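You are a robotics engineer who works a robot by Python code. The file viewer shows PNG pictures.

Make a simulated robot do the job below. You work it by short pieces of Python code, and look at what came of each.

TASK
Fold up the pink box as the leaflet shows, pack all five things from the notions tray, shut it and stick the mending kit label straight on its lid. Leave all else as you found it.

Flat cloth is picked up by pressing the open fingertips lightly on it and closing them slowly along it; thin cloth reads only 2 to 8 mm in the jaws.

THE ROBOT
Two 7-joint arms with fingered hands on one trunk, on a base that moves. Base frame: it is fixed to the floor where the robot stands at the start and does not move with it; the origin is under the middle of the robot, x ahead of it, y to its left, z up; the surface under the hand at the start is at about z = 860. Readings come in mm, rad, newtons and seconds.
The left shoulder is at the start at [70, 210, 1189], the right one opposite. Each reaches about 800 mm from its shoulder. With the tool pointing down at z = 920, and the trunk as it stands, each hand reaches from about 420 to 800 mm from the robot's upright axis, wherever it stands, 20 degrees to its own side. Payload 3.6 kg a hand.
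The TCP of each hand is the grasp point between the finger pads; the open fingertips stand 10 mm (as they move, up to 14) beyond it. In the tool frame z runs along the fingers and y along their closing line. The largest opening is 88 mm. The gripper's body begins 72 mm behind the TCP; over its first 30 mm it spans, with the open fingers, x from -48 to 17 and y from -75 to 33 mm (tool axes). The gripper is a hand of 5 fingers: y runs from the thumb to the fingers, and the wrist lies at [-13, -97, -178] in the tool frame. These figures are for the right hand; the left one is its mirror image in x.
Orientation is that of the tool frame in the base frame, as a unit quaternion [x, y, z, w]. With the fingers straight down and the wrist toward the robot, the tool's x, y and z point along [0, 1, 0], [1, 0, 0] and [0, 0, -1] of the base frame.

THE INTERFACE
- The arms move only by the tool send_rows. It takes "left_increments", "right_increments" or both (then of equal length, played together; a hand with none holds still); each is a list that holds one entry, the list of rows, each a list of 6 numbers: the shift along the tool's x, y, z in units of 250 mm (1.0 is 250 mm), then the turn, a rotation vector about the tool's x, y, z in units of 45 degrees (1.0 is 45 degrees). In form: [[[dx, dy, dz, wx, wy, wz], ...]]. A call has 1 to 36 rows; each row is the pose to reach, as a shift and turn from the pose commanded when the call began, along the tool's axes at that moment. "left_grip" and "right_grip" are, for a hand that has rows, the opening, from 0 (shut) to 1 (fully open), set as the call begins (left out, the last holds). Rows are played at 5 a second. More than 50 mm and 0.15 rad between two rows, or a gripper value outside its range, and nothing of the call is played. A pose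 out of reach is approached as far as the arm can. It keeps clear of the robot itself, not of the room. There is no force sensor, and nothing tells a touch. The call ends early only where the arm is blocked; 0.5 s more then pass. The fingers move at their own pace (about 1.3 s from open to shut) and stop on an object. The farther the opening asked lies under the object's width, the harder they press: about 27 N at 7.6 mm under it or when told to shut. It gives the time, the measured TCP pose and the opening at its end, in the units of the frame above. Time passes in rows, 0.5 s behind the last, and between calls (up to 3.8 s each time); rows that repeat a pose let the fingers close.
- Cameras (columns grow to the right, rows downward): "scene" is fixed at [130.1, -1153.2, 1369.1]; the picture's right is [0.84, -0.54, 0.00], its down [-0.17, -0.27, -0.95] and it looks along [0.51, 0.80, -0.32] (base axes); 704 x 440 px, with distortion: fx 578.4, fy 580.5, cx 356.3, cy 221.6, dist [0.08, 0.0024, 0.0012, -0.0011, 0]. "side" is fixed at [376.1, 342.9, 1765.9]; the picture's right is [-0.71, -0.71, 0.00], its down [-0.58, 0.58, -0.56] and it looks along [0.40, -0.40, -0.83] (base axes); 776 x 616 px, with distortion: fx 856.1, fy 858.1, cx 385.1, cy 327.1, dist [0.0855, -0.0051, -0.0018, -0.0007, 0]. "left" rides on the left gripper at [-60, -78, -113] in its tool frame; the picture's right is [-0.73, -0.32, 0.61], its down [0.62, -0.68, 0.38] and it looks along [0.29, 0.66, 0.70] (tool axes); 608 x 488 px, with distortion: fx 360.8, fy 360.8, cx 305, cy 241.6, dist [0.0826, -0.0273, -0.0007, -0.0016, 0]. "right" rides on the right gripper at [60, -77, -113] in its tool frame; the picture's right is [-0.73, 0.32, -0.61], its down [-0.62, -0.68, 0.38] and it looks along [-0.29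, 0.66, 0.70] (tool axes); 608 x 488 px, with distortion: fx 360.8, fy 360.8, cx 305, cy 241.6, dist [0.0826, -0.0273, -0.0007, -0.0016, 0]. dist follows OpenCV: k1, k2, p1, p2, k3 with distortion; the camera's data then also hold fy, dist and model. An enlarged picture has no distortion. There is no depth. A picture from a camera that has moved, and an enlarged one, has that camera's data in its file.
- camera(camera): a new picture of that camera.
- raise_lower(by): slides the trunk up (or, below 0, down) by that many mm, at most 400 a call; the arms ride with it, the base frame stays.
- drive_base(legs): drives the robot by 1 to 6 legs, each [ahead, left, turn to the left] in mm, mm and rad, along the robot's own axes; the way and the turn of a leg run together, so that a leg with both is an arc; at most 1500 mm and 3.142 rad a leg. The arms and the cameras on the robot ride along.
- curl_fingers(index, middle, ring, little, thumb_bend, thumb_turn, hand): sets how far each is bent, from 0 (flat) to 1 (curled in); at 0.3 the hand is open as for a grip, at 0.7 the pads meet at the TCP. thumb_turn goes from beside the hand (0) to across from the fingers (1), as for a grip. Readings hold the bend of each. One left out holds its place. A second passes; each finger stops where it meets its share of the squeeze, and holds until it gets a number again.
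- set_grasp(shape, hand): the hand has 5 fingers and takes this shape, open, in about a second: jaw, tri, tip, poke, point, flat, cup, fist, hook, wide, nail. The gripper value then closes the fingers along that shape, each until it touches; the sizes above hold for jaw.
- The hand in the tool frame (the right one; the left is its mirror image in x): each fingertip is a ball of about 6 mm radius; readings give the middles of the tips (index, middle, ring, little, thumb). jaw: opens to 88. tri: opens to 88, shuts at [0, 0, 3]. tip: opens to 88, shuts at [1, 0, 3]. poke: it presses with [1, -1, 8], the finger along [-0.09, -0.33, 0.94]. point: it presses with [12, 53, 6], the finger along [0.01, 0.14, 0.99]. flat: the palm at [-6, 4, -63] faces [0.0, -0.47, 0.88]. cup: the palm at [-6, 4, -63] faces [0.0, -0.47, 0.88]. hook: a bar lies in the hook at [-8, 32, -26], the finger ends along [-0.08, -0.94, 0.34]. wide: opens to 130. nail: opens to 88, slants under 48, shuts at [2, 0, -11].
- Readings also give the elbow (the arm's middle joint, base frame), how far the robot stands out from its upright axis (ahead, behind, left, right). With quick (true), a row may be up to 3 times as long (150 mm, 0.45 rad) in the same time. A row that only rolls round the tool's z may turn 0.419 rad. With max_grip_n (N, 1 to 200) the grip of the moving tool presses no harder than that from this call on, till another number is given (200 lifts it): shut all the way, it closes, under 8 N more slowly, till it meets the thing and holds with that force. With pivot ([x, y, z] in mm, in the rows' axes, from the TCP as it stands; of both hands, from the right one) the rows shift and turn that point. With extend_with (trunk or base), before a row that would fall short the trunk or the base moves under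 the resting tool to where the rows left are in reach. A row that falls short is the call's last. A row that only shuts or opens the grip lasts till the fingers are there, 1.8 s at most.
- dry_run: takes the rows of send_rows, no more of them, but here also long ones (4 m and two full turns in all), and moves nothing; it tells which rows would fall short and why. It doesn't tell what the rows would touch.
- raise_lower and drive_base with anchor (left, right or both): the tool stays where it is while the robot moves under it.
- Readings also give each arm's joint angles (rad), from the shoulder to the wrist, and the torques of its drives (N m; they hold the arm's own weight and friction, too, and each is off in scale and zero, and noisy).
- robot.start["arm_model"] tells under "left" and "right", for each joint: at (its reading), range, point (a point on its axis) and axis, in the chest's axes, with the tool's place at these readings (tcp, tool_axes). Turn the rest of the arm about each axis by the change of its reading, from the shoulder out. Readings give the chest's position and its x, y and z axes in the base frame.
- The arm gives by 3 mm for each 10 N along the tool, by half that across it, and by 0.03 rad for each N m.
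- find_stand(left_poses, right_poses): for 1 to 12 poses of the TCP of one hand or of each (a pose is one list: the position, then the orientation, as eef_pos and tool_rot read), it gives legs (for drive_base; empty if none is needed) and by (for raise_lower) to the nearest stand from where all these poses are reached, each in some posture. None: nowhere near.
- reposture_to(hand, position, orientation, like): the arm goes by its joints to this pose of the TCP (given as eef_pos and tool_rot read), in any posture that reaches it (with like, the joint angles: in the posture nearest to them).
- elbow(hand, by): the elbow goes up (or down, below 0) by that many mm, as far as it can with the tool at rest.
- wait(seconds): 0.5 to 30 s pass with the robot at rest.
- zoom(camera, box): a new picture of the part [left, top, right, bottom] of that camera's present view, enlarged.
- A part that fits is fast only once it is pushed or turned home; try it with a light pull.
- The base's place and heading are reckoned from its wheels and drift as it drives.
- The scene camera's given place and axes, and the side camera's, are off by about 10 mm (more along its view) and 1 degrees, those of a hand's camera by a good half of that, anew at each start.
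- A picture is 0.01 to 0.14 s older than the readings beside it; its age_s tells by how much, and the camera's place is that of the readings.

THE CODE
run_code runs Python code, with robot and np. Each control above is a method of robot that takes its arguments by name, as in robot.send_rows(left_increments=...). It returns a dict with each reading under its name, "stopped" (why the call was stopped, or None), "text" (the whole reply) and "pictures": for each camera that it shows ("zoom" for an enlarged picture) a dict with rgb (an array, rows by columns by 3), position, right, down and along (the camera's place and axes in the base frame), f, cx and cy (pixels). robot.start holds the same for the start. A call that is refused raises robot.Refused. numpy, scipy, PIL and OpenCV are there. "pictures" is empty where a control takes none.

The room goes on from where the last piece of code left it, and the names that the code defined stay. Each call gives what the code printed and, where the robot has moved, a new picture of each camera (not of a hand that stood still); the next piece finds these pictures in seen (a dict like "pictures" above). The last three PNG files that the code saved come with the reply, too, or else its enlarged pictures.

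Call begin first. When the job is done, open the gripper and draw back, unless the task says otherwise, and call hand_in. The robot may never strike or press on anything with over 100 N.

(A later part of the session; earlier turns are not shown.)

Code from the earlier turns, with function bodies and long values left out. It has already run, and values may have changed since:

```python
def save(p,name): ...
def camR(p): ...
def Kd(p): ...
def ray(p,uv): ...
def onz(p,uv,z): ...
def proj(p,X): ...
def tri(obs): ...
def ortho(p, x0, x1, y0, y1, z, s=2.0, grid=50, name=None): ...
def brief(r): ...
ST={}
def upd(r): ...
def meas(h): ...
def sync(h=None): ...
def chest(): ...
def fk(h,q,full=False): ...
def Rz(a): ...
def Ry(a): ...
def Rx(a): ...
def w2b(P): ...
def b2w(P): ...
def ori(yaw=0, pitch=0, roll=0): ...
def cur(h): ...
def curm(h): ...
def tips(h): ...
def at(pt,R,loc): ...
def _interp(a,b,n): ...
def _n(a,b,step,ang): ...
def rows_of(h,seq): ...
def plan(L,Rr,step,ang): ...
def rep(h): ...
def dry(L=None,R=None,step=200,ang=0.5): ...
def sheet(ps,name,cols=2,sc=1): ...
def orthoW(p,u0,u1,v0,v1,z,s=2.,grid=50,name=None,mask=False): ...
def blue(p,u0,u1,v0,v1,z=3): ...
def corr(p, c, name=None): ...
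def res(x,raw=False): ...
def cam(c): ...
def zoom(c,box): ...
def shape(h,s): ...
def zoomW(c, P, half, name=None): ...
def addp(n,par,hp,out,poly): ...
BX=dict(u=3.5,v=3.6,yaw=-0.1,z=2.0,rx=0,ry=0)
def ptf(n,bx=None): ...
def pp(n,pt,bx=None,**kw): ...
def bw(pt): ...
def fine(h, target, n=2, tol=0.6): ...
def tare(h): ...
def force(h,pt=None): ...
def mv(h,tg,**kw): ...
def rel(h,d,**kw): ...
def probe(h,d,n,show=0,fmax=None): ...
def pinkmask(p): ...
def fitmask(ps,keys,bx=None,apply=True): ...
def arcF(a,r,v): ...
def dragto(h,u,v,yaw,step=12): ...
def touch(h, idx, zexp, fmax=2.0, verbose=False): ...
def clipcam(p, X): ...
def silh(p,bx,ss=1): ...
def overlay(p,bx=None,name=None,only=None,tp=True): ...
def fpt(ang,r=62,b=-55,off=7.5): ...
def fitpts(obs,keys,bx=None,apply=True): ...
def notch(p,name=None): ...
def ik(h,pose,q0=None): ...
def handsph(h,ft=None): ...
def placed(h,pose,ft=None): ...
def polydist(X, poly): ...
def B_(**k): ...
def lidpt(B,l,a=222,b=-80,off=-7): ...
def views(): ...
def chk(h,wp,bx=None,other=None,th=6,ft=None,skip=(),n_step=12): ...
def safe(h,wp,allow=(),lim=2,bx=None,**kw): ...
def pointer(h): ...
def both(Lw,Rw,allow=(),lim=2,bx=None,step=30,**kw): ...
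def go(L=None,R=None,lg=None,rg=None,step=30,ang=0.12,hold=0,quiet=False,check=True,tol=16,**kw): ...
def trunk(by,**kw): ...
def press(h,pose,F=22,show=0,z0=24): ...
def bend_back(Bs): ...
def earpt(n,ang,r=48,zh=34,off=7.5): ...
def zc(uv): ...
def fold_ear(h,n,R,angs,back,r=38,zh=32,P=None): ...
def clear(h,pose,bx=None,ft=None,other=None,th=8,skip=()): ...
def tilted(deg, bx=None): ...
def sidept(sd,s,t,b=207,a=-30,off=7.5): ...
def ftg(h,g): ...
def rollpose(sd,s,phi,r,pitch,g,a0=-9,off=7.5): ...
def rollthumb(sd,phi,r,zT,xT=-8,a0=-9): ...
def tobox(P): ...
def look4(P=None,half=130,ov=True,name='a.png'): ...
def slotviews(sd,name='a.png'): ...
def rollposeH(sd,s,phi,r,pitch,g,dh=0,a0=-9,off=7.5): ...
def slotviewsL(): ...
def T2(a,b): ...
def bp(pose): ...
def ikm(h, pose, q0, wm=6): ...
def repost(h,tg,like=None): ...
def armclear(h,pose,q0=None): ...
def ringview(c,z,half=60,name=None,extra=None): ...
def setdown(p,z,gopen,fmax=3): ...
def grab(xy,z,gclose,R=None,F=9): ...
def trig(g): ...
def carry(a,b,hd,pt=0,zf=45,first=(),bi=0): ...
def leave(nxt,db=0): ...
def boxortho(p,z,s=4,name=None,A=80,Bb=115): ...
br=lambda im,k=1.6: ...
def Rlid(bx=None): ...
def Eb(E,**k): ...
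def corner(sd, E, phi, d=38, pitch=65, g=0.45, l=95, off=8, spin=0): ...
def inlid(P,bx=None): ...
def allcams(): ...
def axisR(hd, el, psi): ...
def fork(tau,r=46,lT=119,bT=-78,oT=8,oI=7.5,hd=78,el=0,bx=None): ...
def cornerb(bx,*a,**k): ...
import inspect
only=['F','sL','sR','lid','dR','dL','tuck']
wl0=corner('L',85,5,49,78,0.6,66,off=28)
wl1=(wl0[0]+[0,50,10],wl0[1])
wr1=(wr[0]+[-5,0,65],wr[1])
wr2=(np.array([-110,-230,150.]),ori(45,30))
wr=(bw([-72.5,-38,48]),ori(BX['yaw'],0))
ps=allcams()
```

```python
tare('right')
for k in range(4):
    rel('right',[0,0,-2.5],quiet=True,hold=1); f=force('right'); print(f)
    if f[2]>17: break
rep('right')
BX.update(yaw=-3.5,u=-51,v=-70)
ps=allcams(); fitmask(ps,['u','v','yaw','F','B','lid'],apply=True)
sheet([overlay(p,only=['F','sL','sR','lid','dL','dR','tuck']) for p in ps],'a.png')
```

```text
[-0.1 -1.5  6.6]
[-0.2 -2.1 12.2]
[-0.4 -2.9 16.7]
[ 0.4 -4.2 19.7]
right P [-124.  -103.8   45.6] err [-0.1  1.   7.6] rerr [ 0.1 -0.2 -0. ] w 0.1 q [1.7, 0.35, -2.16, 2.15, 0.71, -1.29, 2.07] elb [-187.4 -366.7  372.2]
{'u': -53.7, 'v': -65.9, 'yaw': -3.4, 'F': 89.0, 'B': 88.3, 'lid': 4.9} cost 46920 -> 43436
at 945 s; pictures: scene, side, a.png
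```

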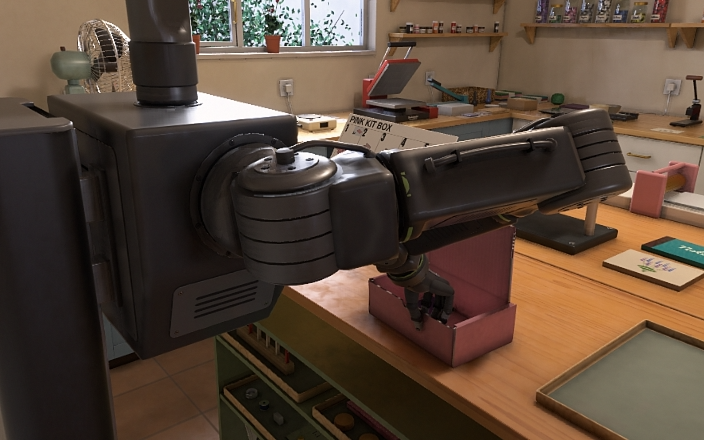

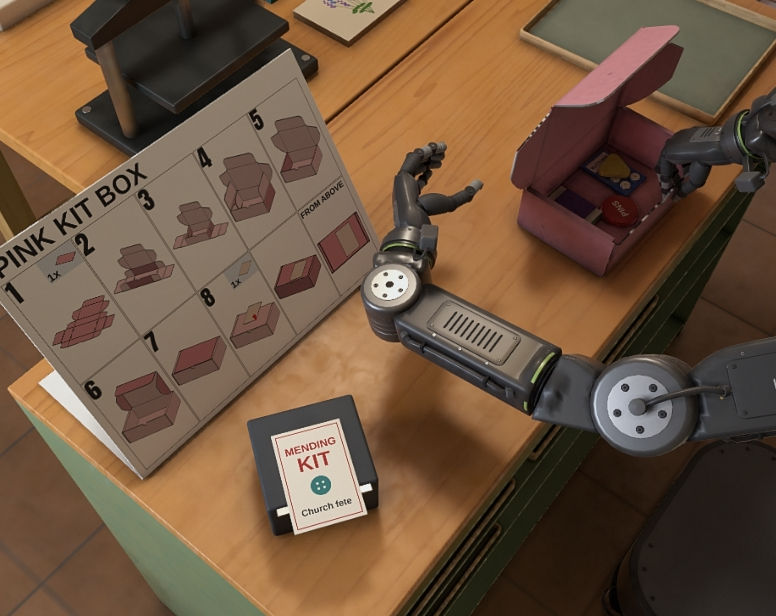

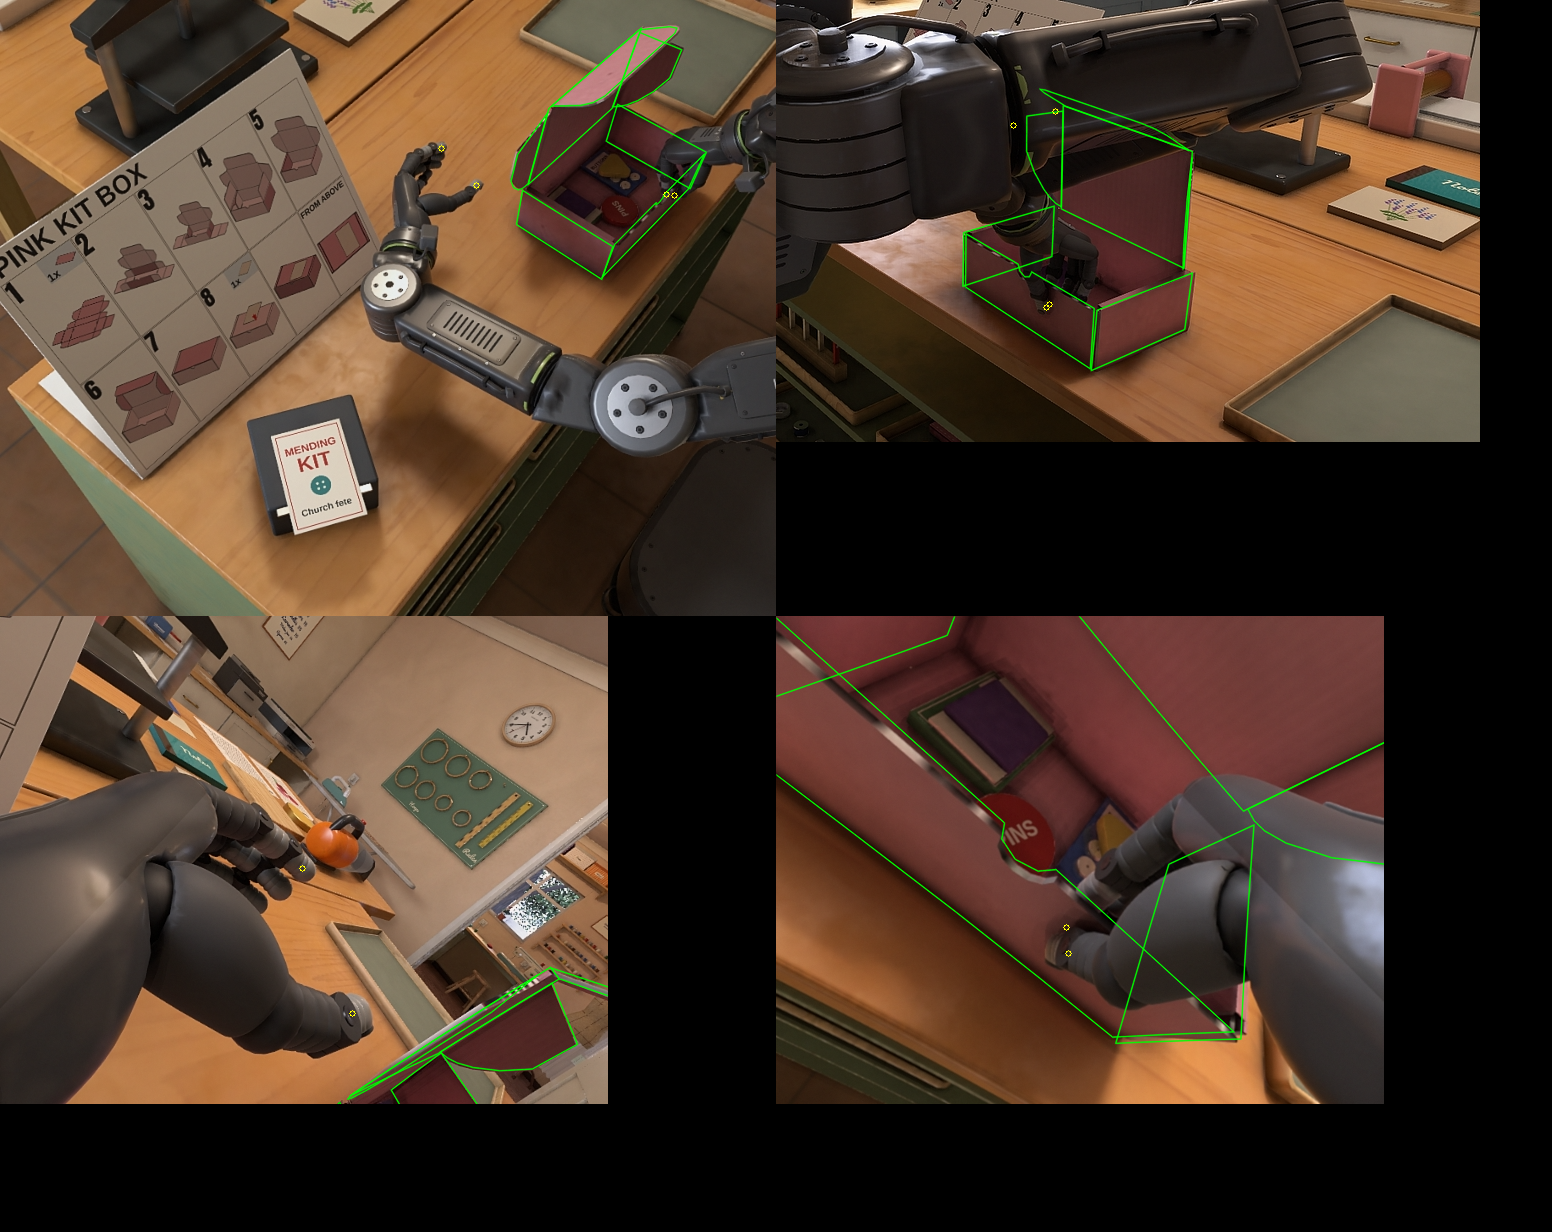

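```python
def c2(sd,B,lid,phi,d,pitch,l,g=0.6,off=8,spin=0):
    return cornerb(B_(B=B),sd,180-B-lid,phi,d,pitch,g,l,off,spin)
w0=c2('L',88,5,5,48,78,68,off=24)
safe('left',[w0],step=15,lim=3)
wps=[c2('L',88,5,5,48,78,68),c2('L',92,4,20,48,77,68),c2('L',94,7,42,48,75,67)]
print(dry(L=wps+[c2('L',94,7,65,47,72,66),c2('L',94,0,88,44,68,66)]).split('\n')[0])
go(L=wps,step=7)
ps=look4(bw([60,60,130]),170,ov=False)
```

```text
left P [ 75.1  69.6 142.4] err [-0.1  0.9 -0.2] rerr [-0.2 -0.   0.2] w 52.1 q [0.85, 0.48, -0.67, 0.79, 2.45, -1.13, -0.2] elb [-260.5  263.1  184.5]
every row is in reach
left P [ 10.9  62.6 139. ] err [-0.9  0.7  0.2] rerr [ 0.1 -0.1  0. ] w 54.1 q [0.63, 0.6, -0.58, 1.16, 2.46, -1.07, -0.27] elb [-309.5  298.1  152.7]
at 950 s; pictures: scene, left, side, a.png
```

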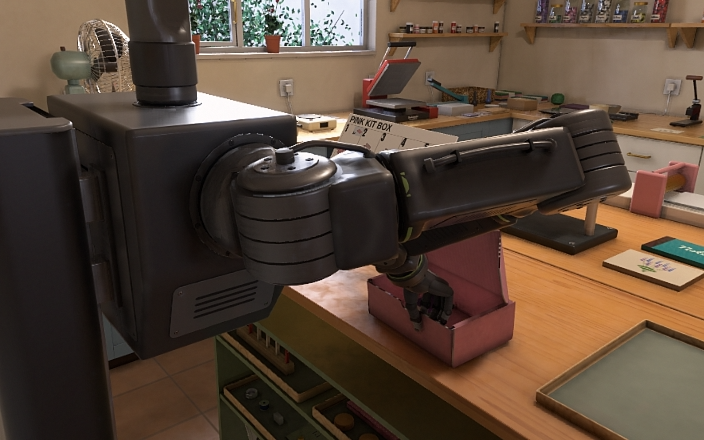

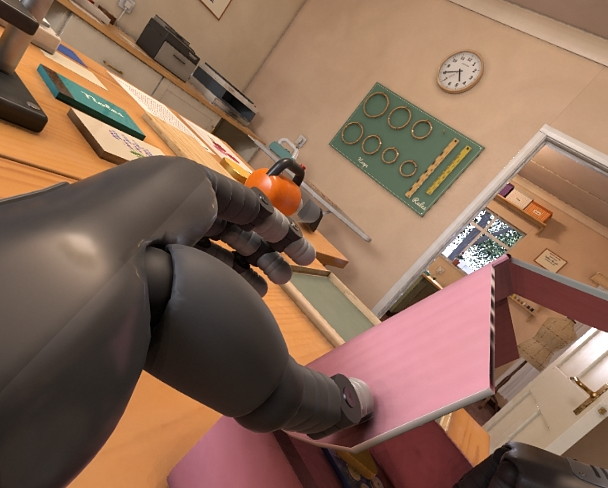

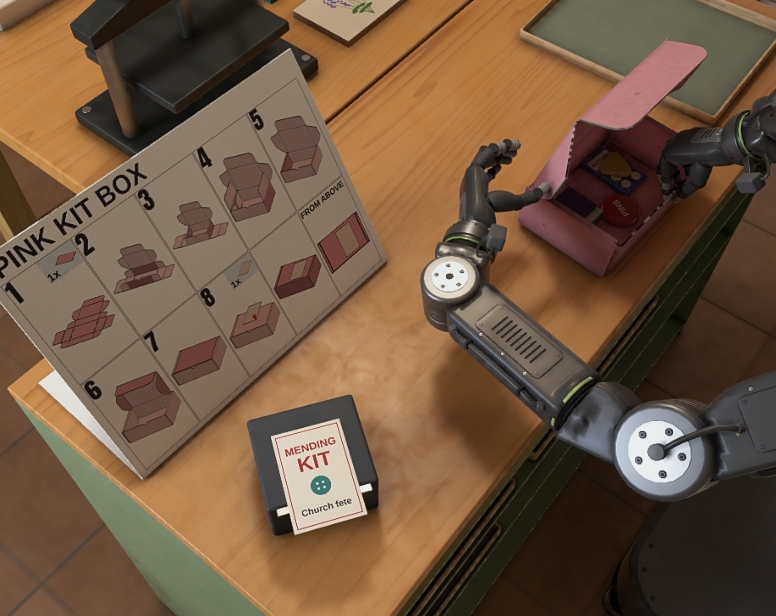

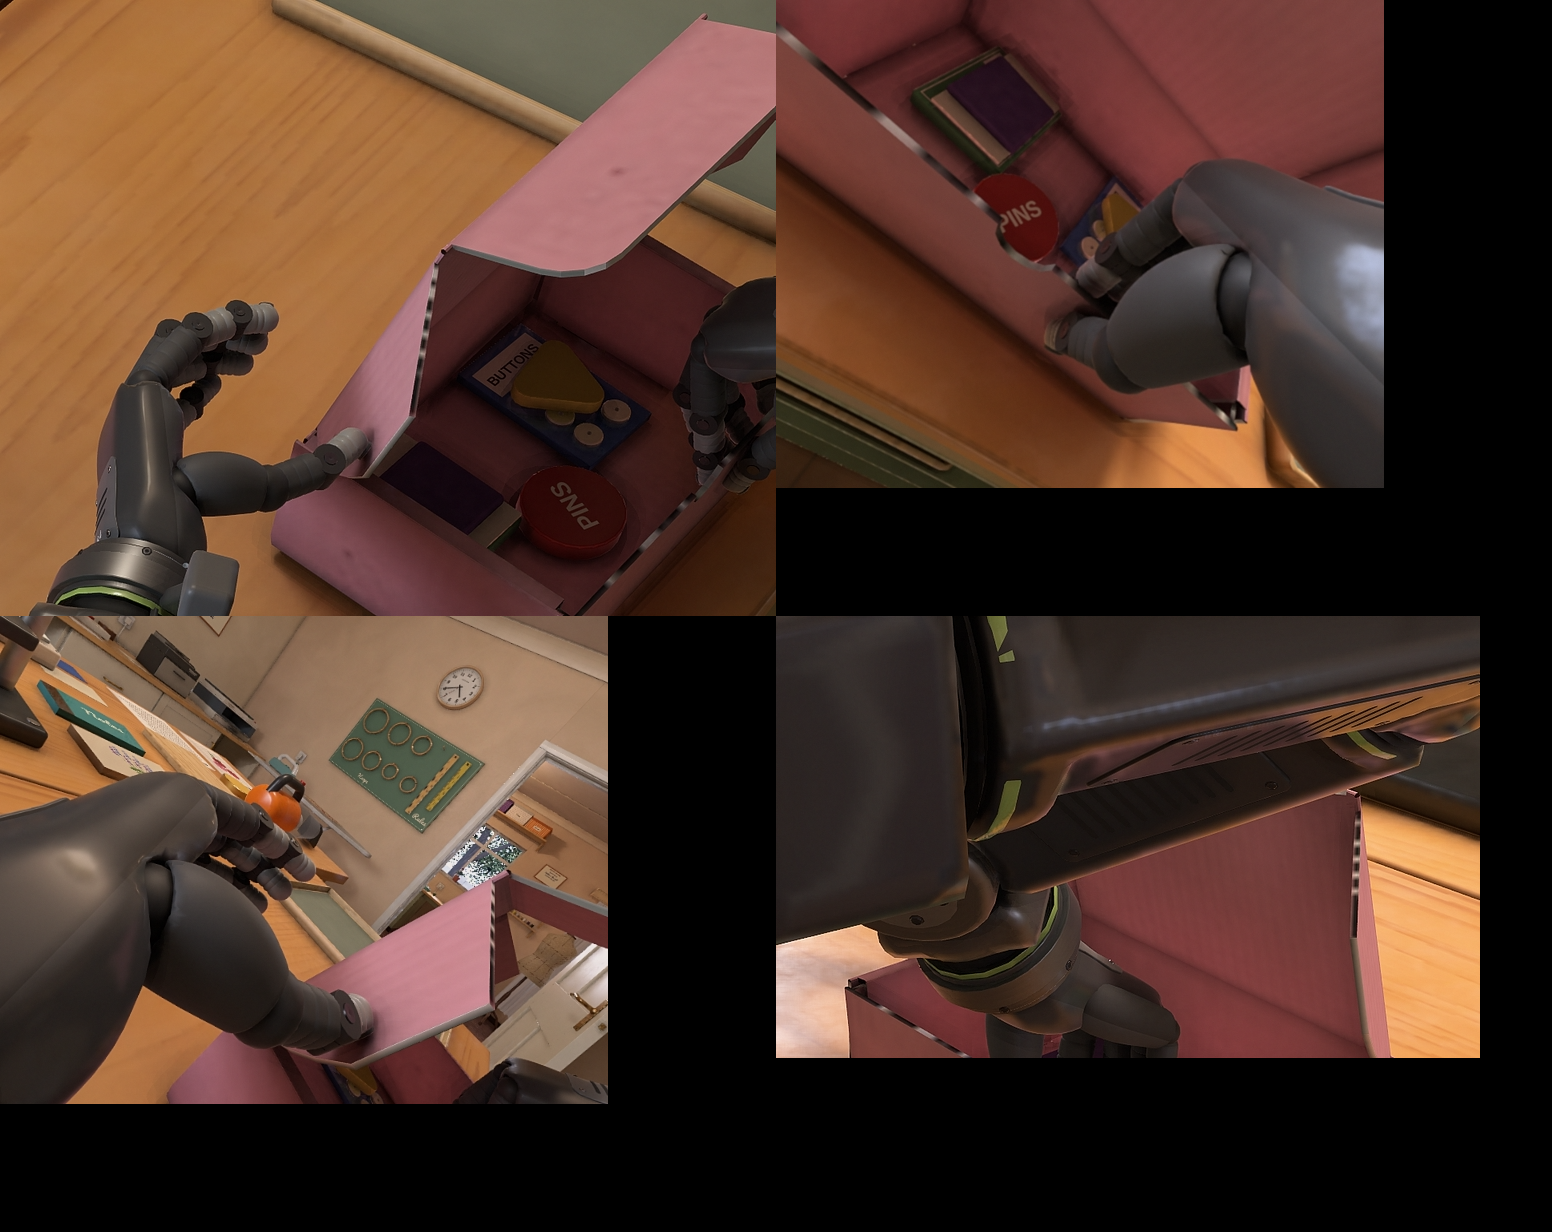

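```python
sd_,rt_,lf_,sc_=ps
obs=[(sd_,'dL',(247,157),(413,418)),(sd_,'dL',(200,157),(367,475)),(sd_,'lid',(275,-97),(704,17)),(sd_,'lid',(275,97),(445,249)),
(lf_,'dL',(247,157),(493,1009-616)),(lf_,'dL',(200,157),(354,1066-616)),(lf_,'lid',(275,97),(506,874-616)),(sc_,'lid',(275,-97),(1357-776,792-616)),
(sd_,'sL',(71,108),(272,545)),(sd_,'sL',(71,177.5),(294,443)),(rt_,'F',(-69.5,-105),(1122-776,421)),(sc_,'sL',(-71,177.5),(847-776,981-616))]
fitpts(obs,['u','v','yaw','B','lid','dL'])
R,t=ptf('dL',BX); print((tips('left')[4]-t)@R)
sheet([overlay(p,only=only) for p in ps],'a.png')
```

```text
{'u': -54.3, 'v': -72.3, 'yaw': -3.0, 'B': 96.3, 'lid': 8.4, 'dL': 35.3} res mm [1.3, 1.8, 1.2, 2.4, 1.5, 2.2, 2.3, 7.5, 1.4, 0.6, 0.9, 5.0]
[208.  145.9 -11.4]
at 950 s; pictures: a.png
```

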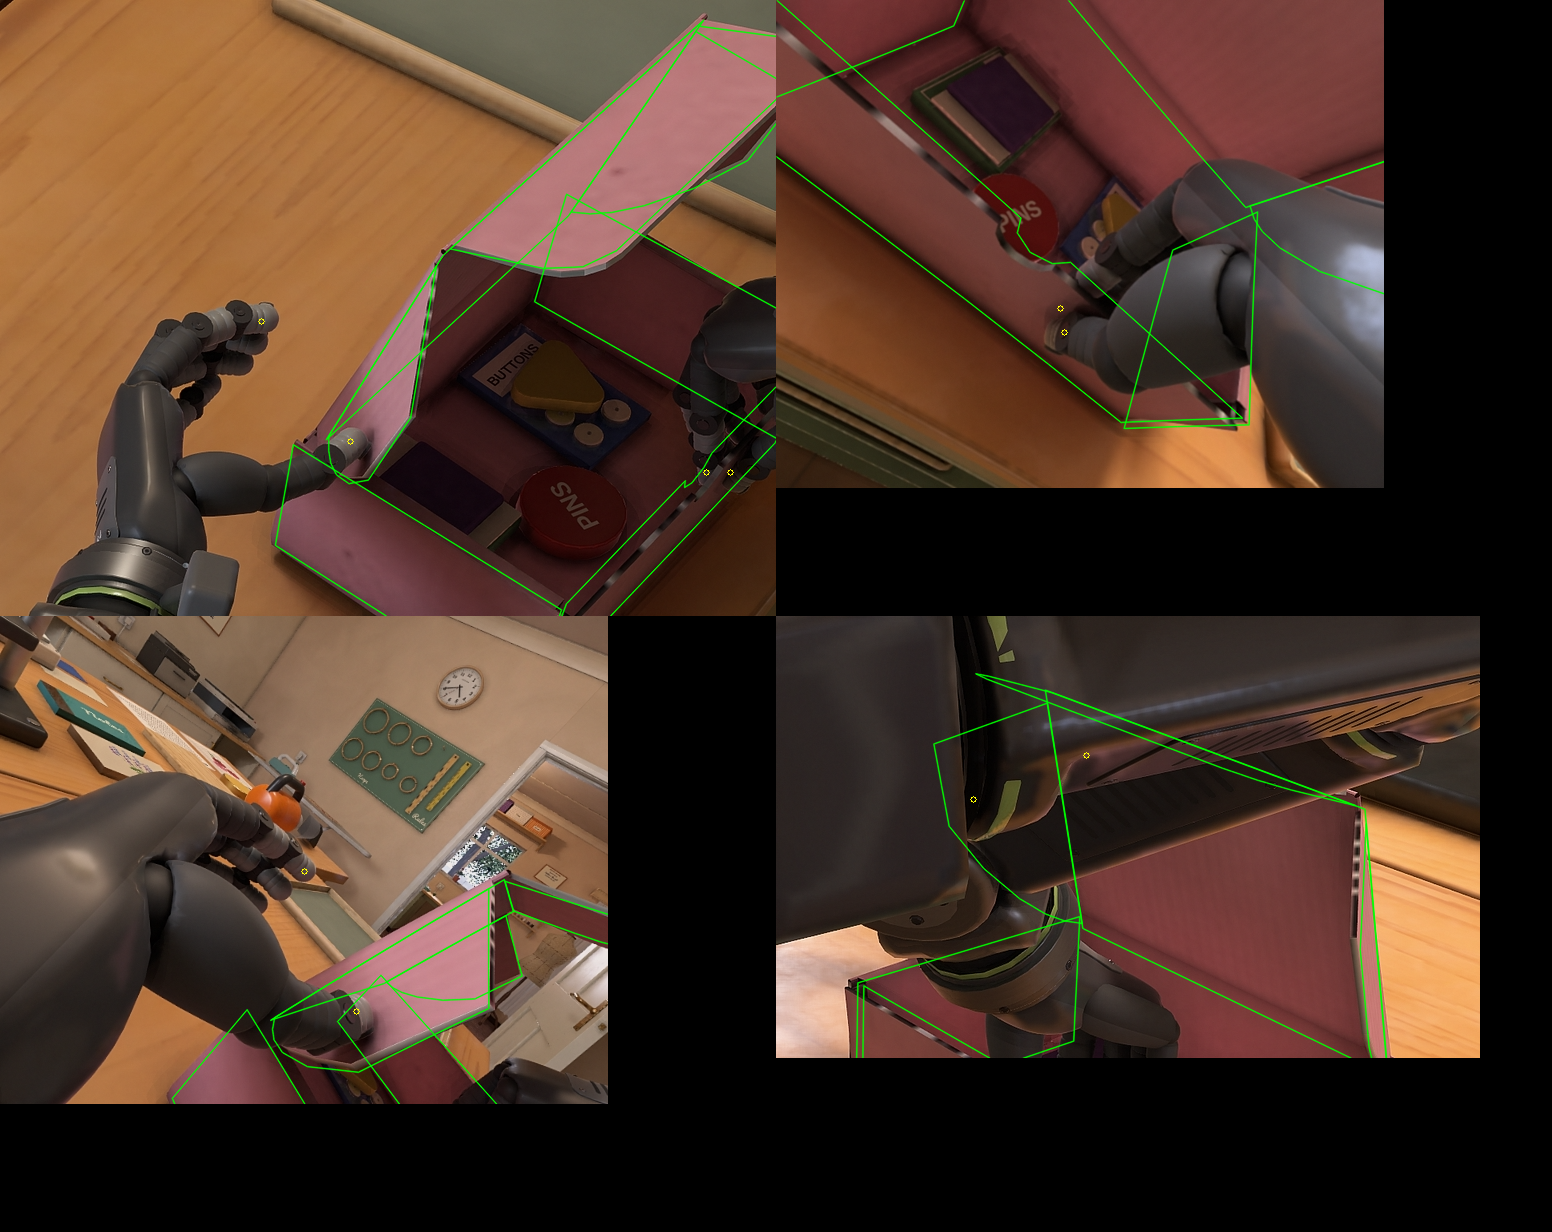

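```python
BX.update(u=-54,v=-68,yaw=-3.3)
wps=[c2('L',95,8,54,47,73,67),c2('L',95,7,68,46,71,66)]
print([w[0] for w in wps],cur('left')[0])
go(L=wps,step=7)
ps=look4(bw([40,60,130]),170,ov=False)
```

```text
[array([  0.2,  52.5, 136.7]), array([ -5.6,  42.2, 134.7])] [ 11.9  61.9 138.8]
left P [ -6.5  43.8 135.9] err [-1.   1.6  1.2] rerr [-0.3 -0.2  0. ] w 53.6 q [0.62, 0.58, -0.6, 1.19, 2.44, -1.09, -0.28] elb [-311.5  294.   145.6]
at 951 s; pictures: scene, left, side, a.png
```

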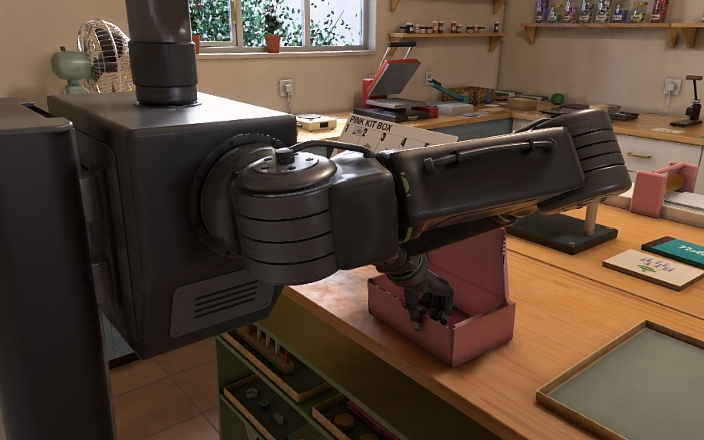

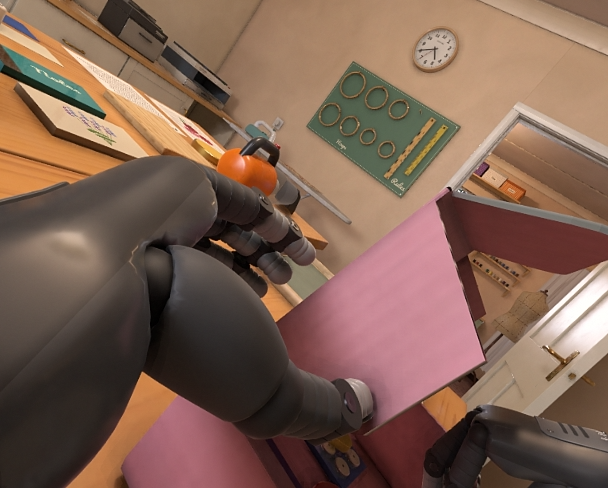

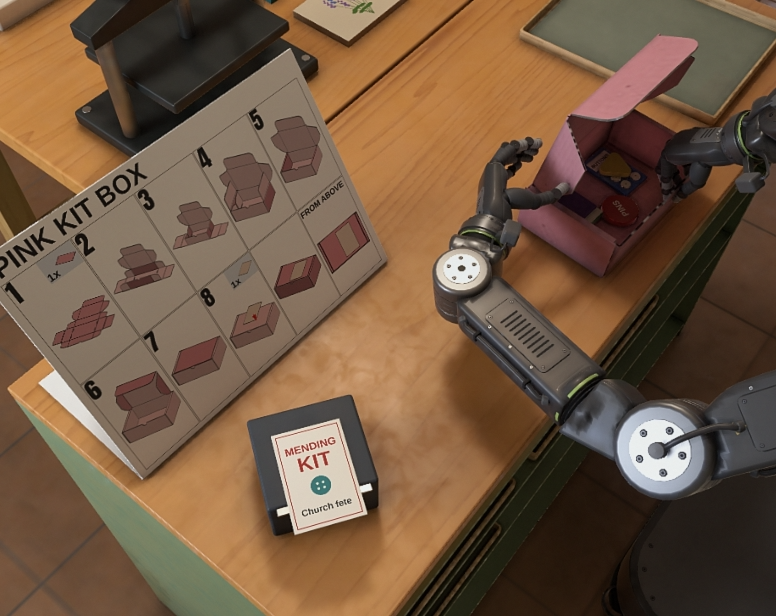

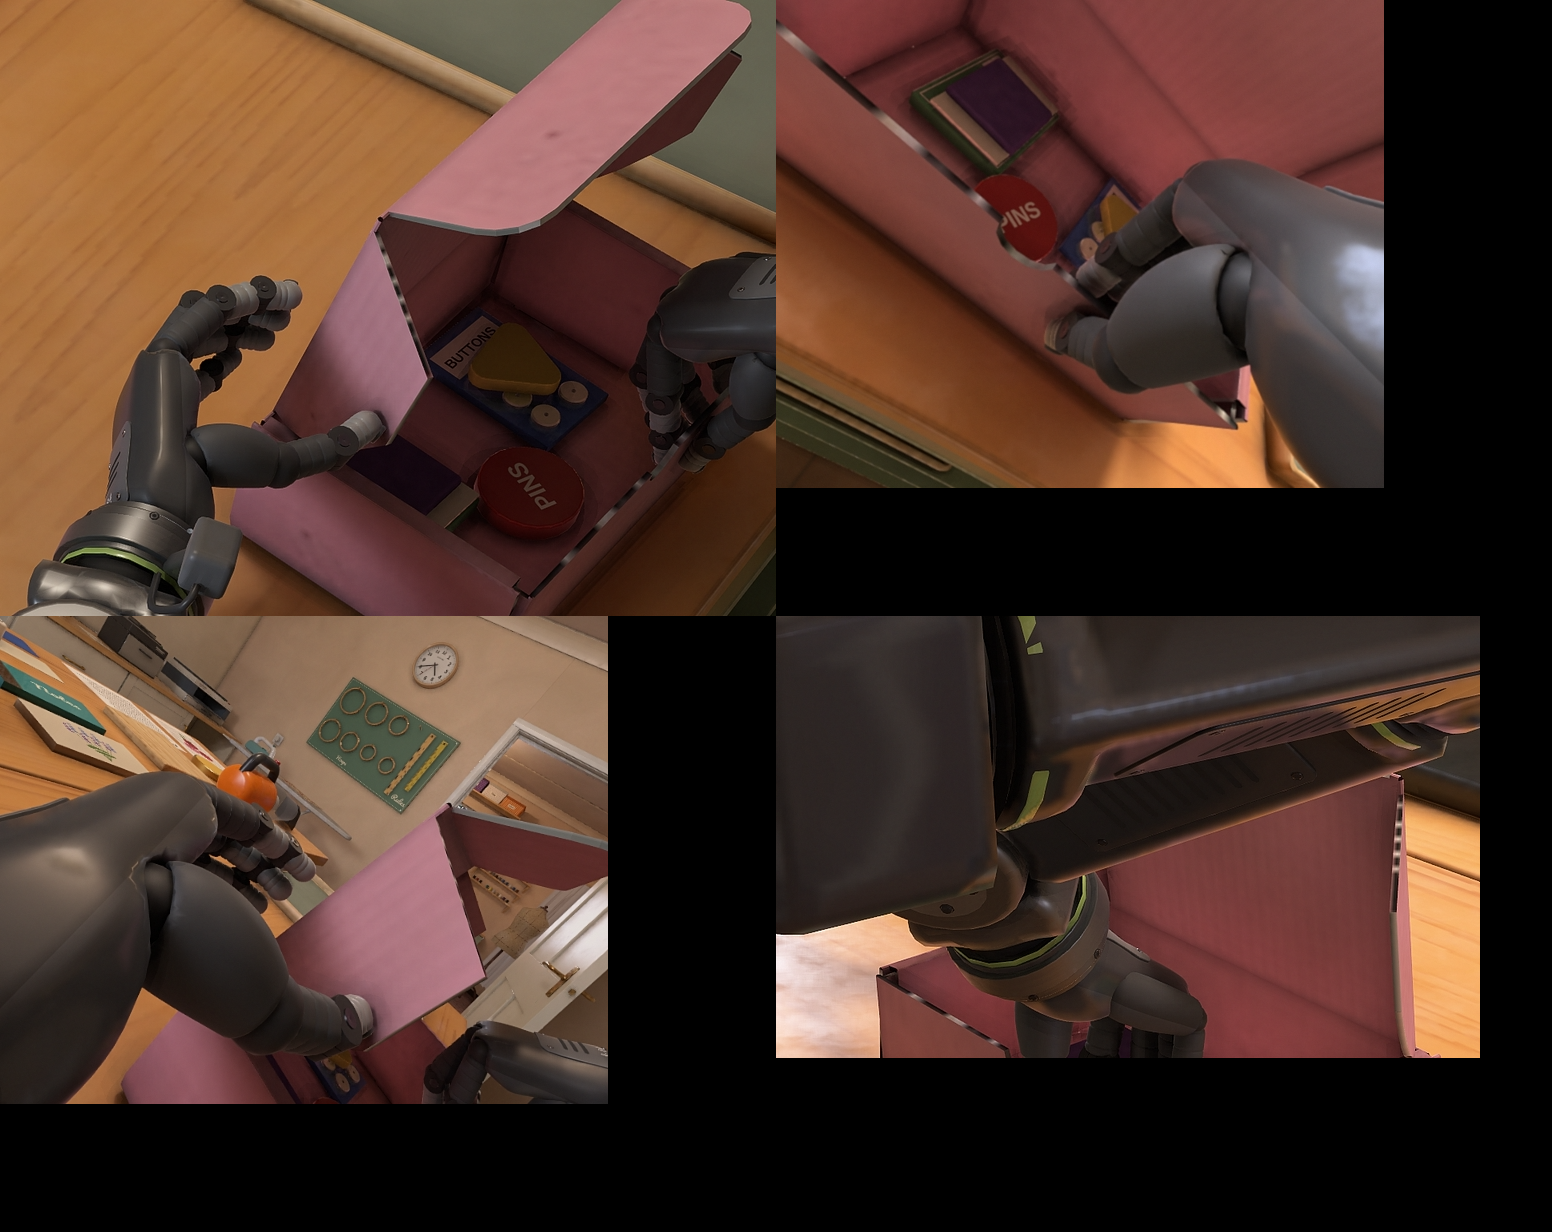

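```python
wps=[c2('L',95,5,79,42,69,67),c2('L',95,2,88,40,68,67)]
print([w[0] for w in wps],cur('left')[0])
go(L=wps,step=6)
ps=look4(bw([40,20,130]),190,ov=False)
```

```text
[array([ -4.5,  32.2, 136.3]), array([ -1.7,  25. , 137.2])] [ -5.6  42.2 134.7]
left P [ -0.7  26.4 138.2] err [1.  1.4 1. ] rerr [-0.2 -0.2 -0.2] w 53.6 q [0.68, 0.55, -0.65, 1.15, 2.42, -1.12, -0.19] elb [-294.8  282.8  153.5]
at 953 s; pictures: scene, left, side, a.png
```

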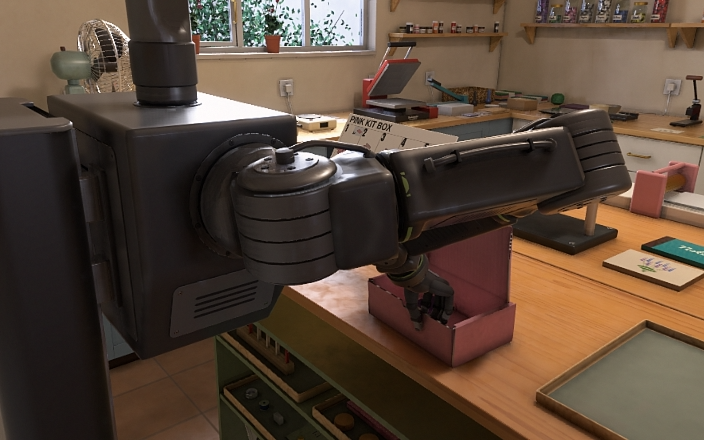

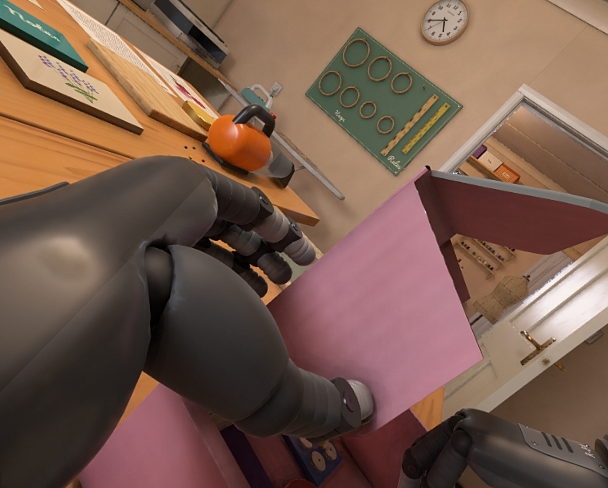

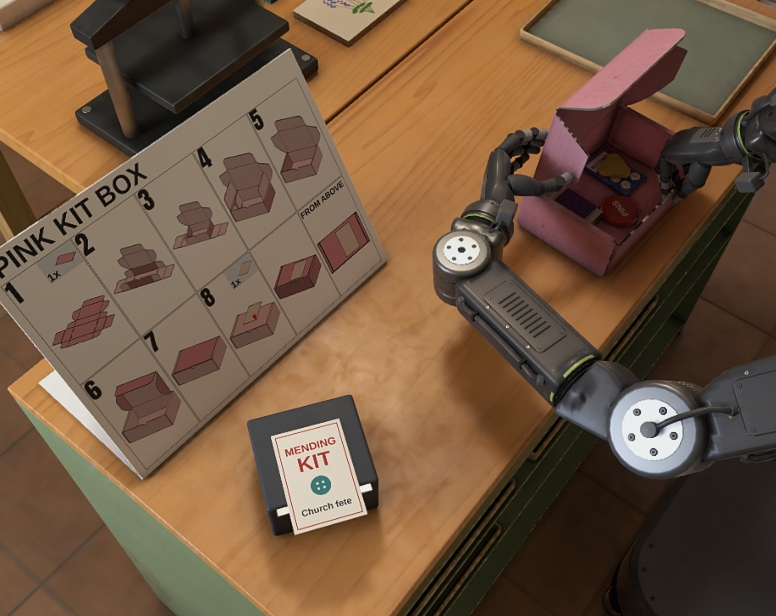

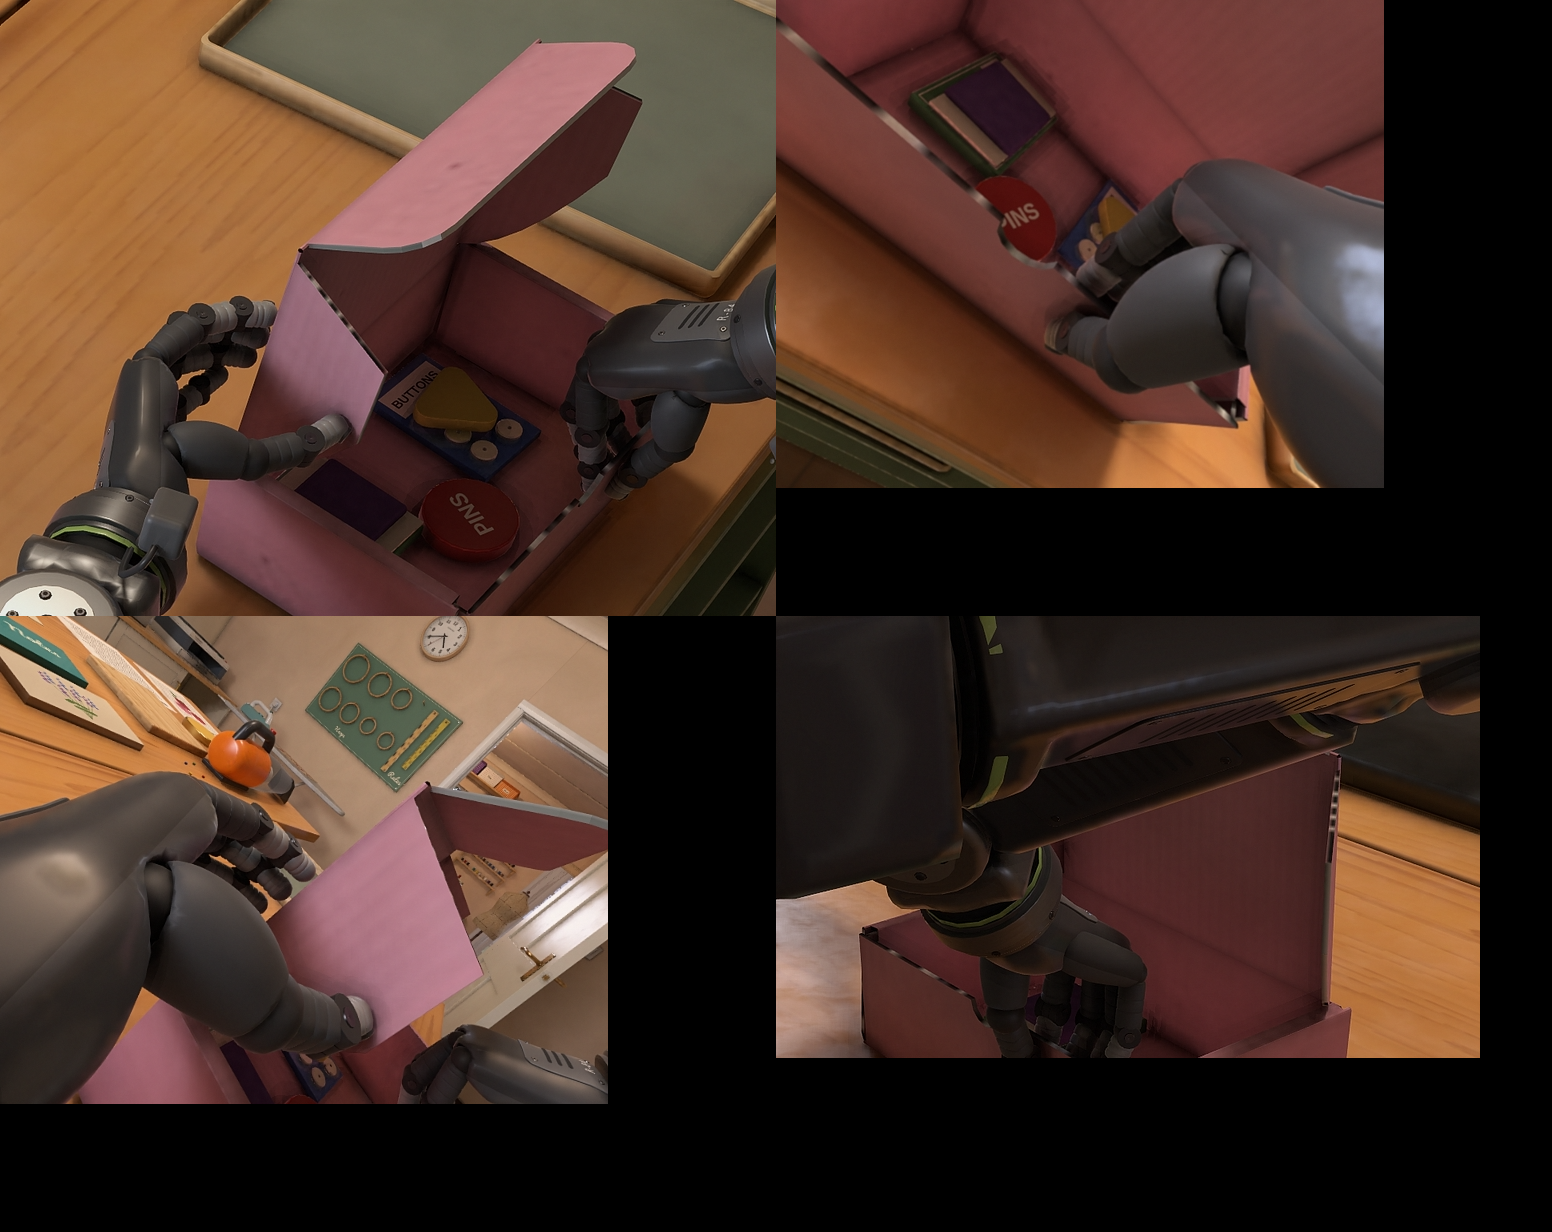

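```python
P,R=cur('left')
go(L=[(P+[2,25,0],R),(P+[8,62,20],R)],step=12)
P,R=cur('right')
go(R=[(P+[0,0,10],R)],hold=1)
go(R=[cur('right')],rg=0.3,hold=4)
BX.update(B=86,lid=8,dL=52)
P,R=cur('right')
safe('right',[(P+[-3,0,65],R)],step=15,lim=0)
ps=allcams(); fitmask(ps,['u','v','yaw','B','lid','dL','dR','tuck'],apply=True)
sheet([overlay(p,only=only) for p in ps],'a.png')
```

```text
left P [  6.3  87.6 157.9] err [-0.1  0.6  0.7] rerr [-0.3 -0.2 -0.1] w 52.2 q [0.73, 0.62, -0.6, 1.05, 2.44, -1.26, -0.17] elb [-294.1  303.   171.5]
right P [-123.7 -102.2   46.5] err [ 0.3  2.6 -1.5] rerr [0.1 0.1 0. ] w 0.1 q [1.72, 0.34, -2.17, 2.15, 0.72, -1.28, 2.08] elb [-189.7 -363.2  376.3]
right P [-123.2 -103.1   48.7] err [0.8 1.7 0.7] rerr [ 0.1  0.1 -0. ] w 25.5 q [1.73, 0.35, -2.16, 2.15, 0.73, -1.28, 2.08] elb [-190.7 -365.8  376.2]
right P [-128.7 -104.4  112.8] err [-1.8  0.4 -0.2] rerr [ 0.1  0.1 -0. ] w 25.5 q [1.94, 0.35, -2.14, 2.24, 0.92, -1.24, 2.07] elb [-202.2 -367.   444.8]
{'u': -52.4, 'v': -67.5, 'yaw': -3.3, 'B': 87.2, 'lid': 8.4, 'dL': 57.0, 'dR': 50.2, 'tuck': 53.8} cost 45398 -> 43812
at 959 s; pictures: scene, right, left, side, a.png
```

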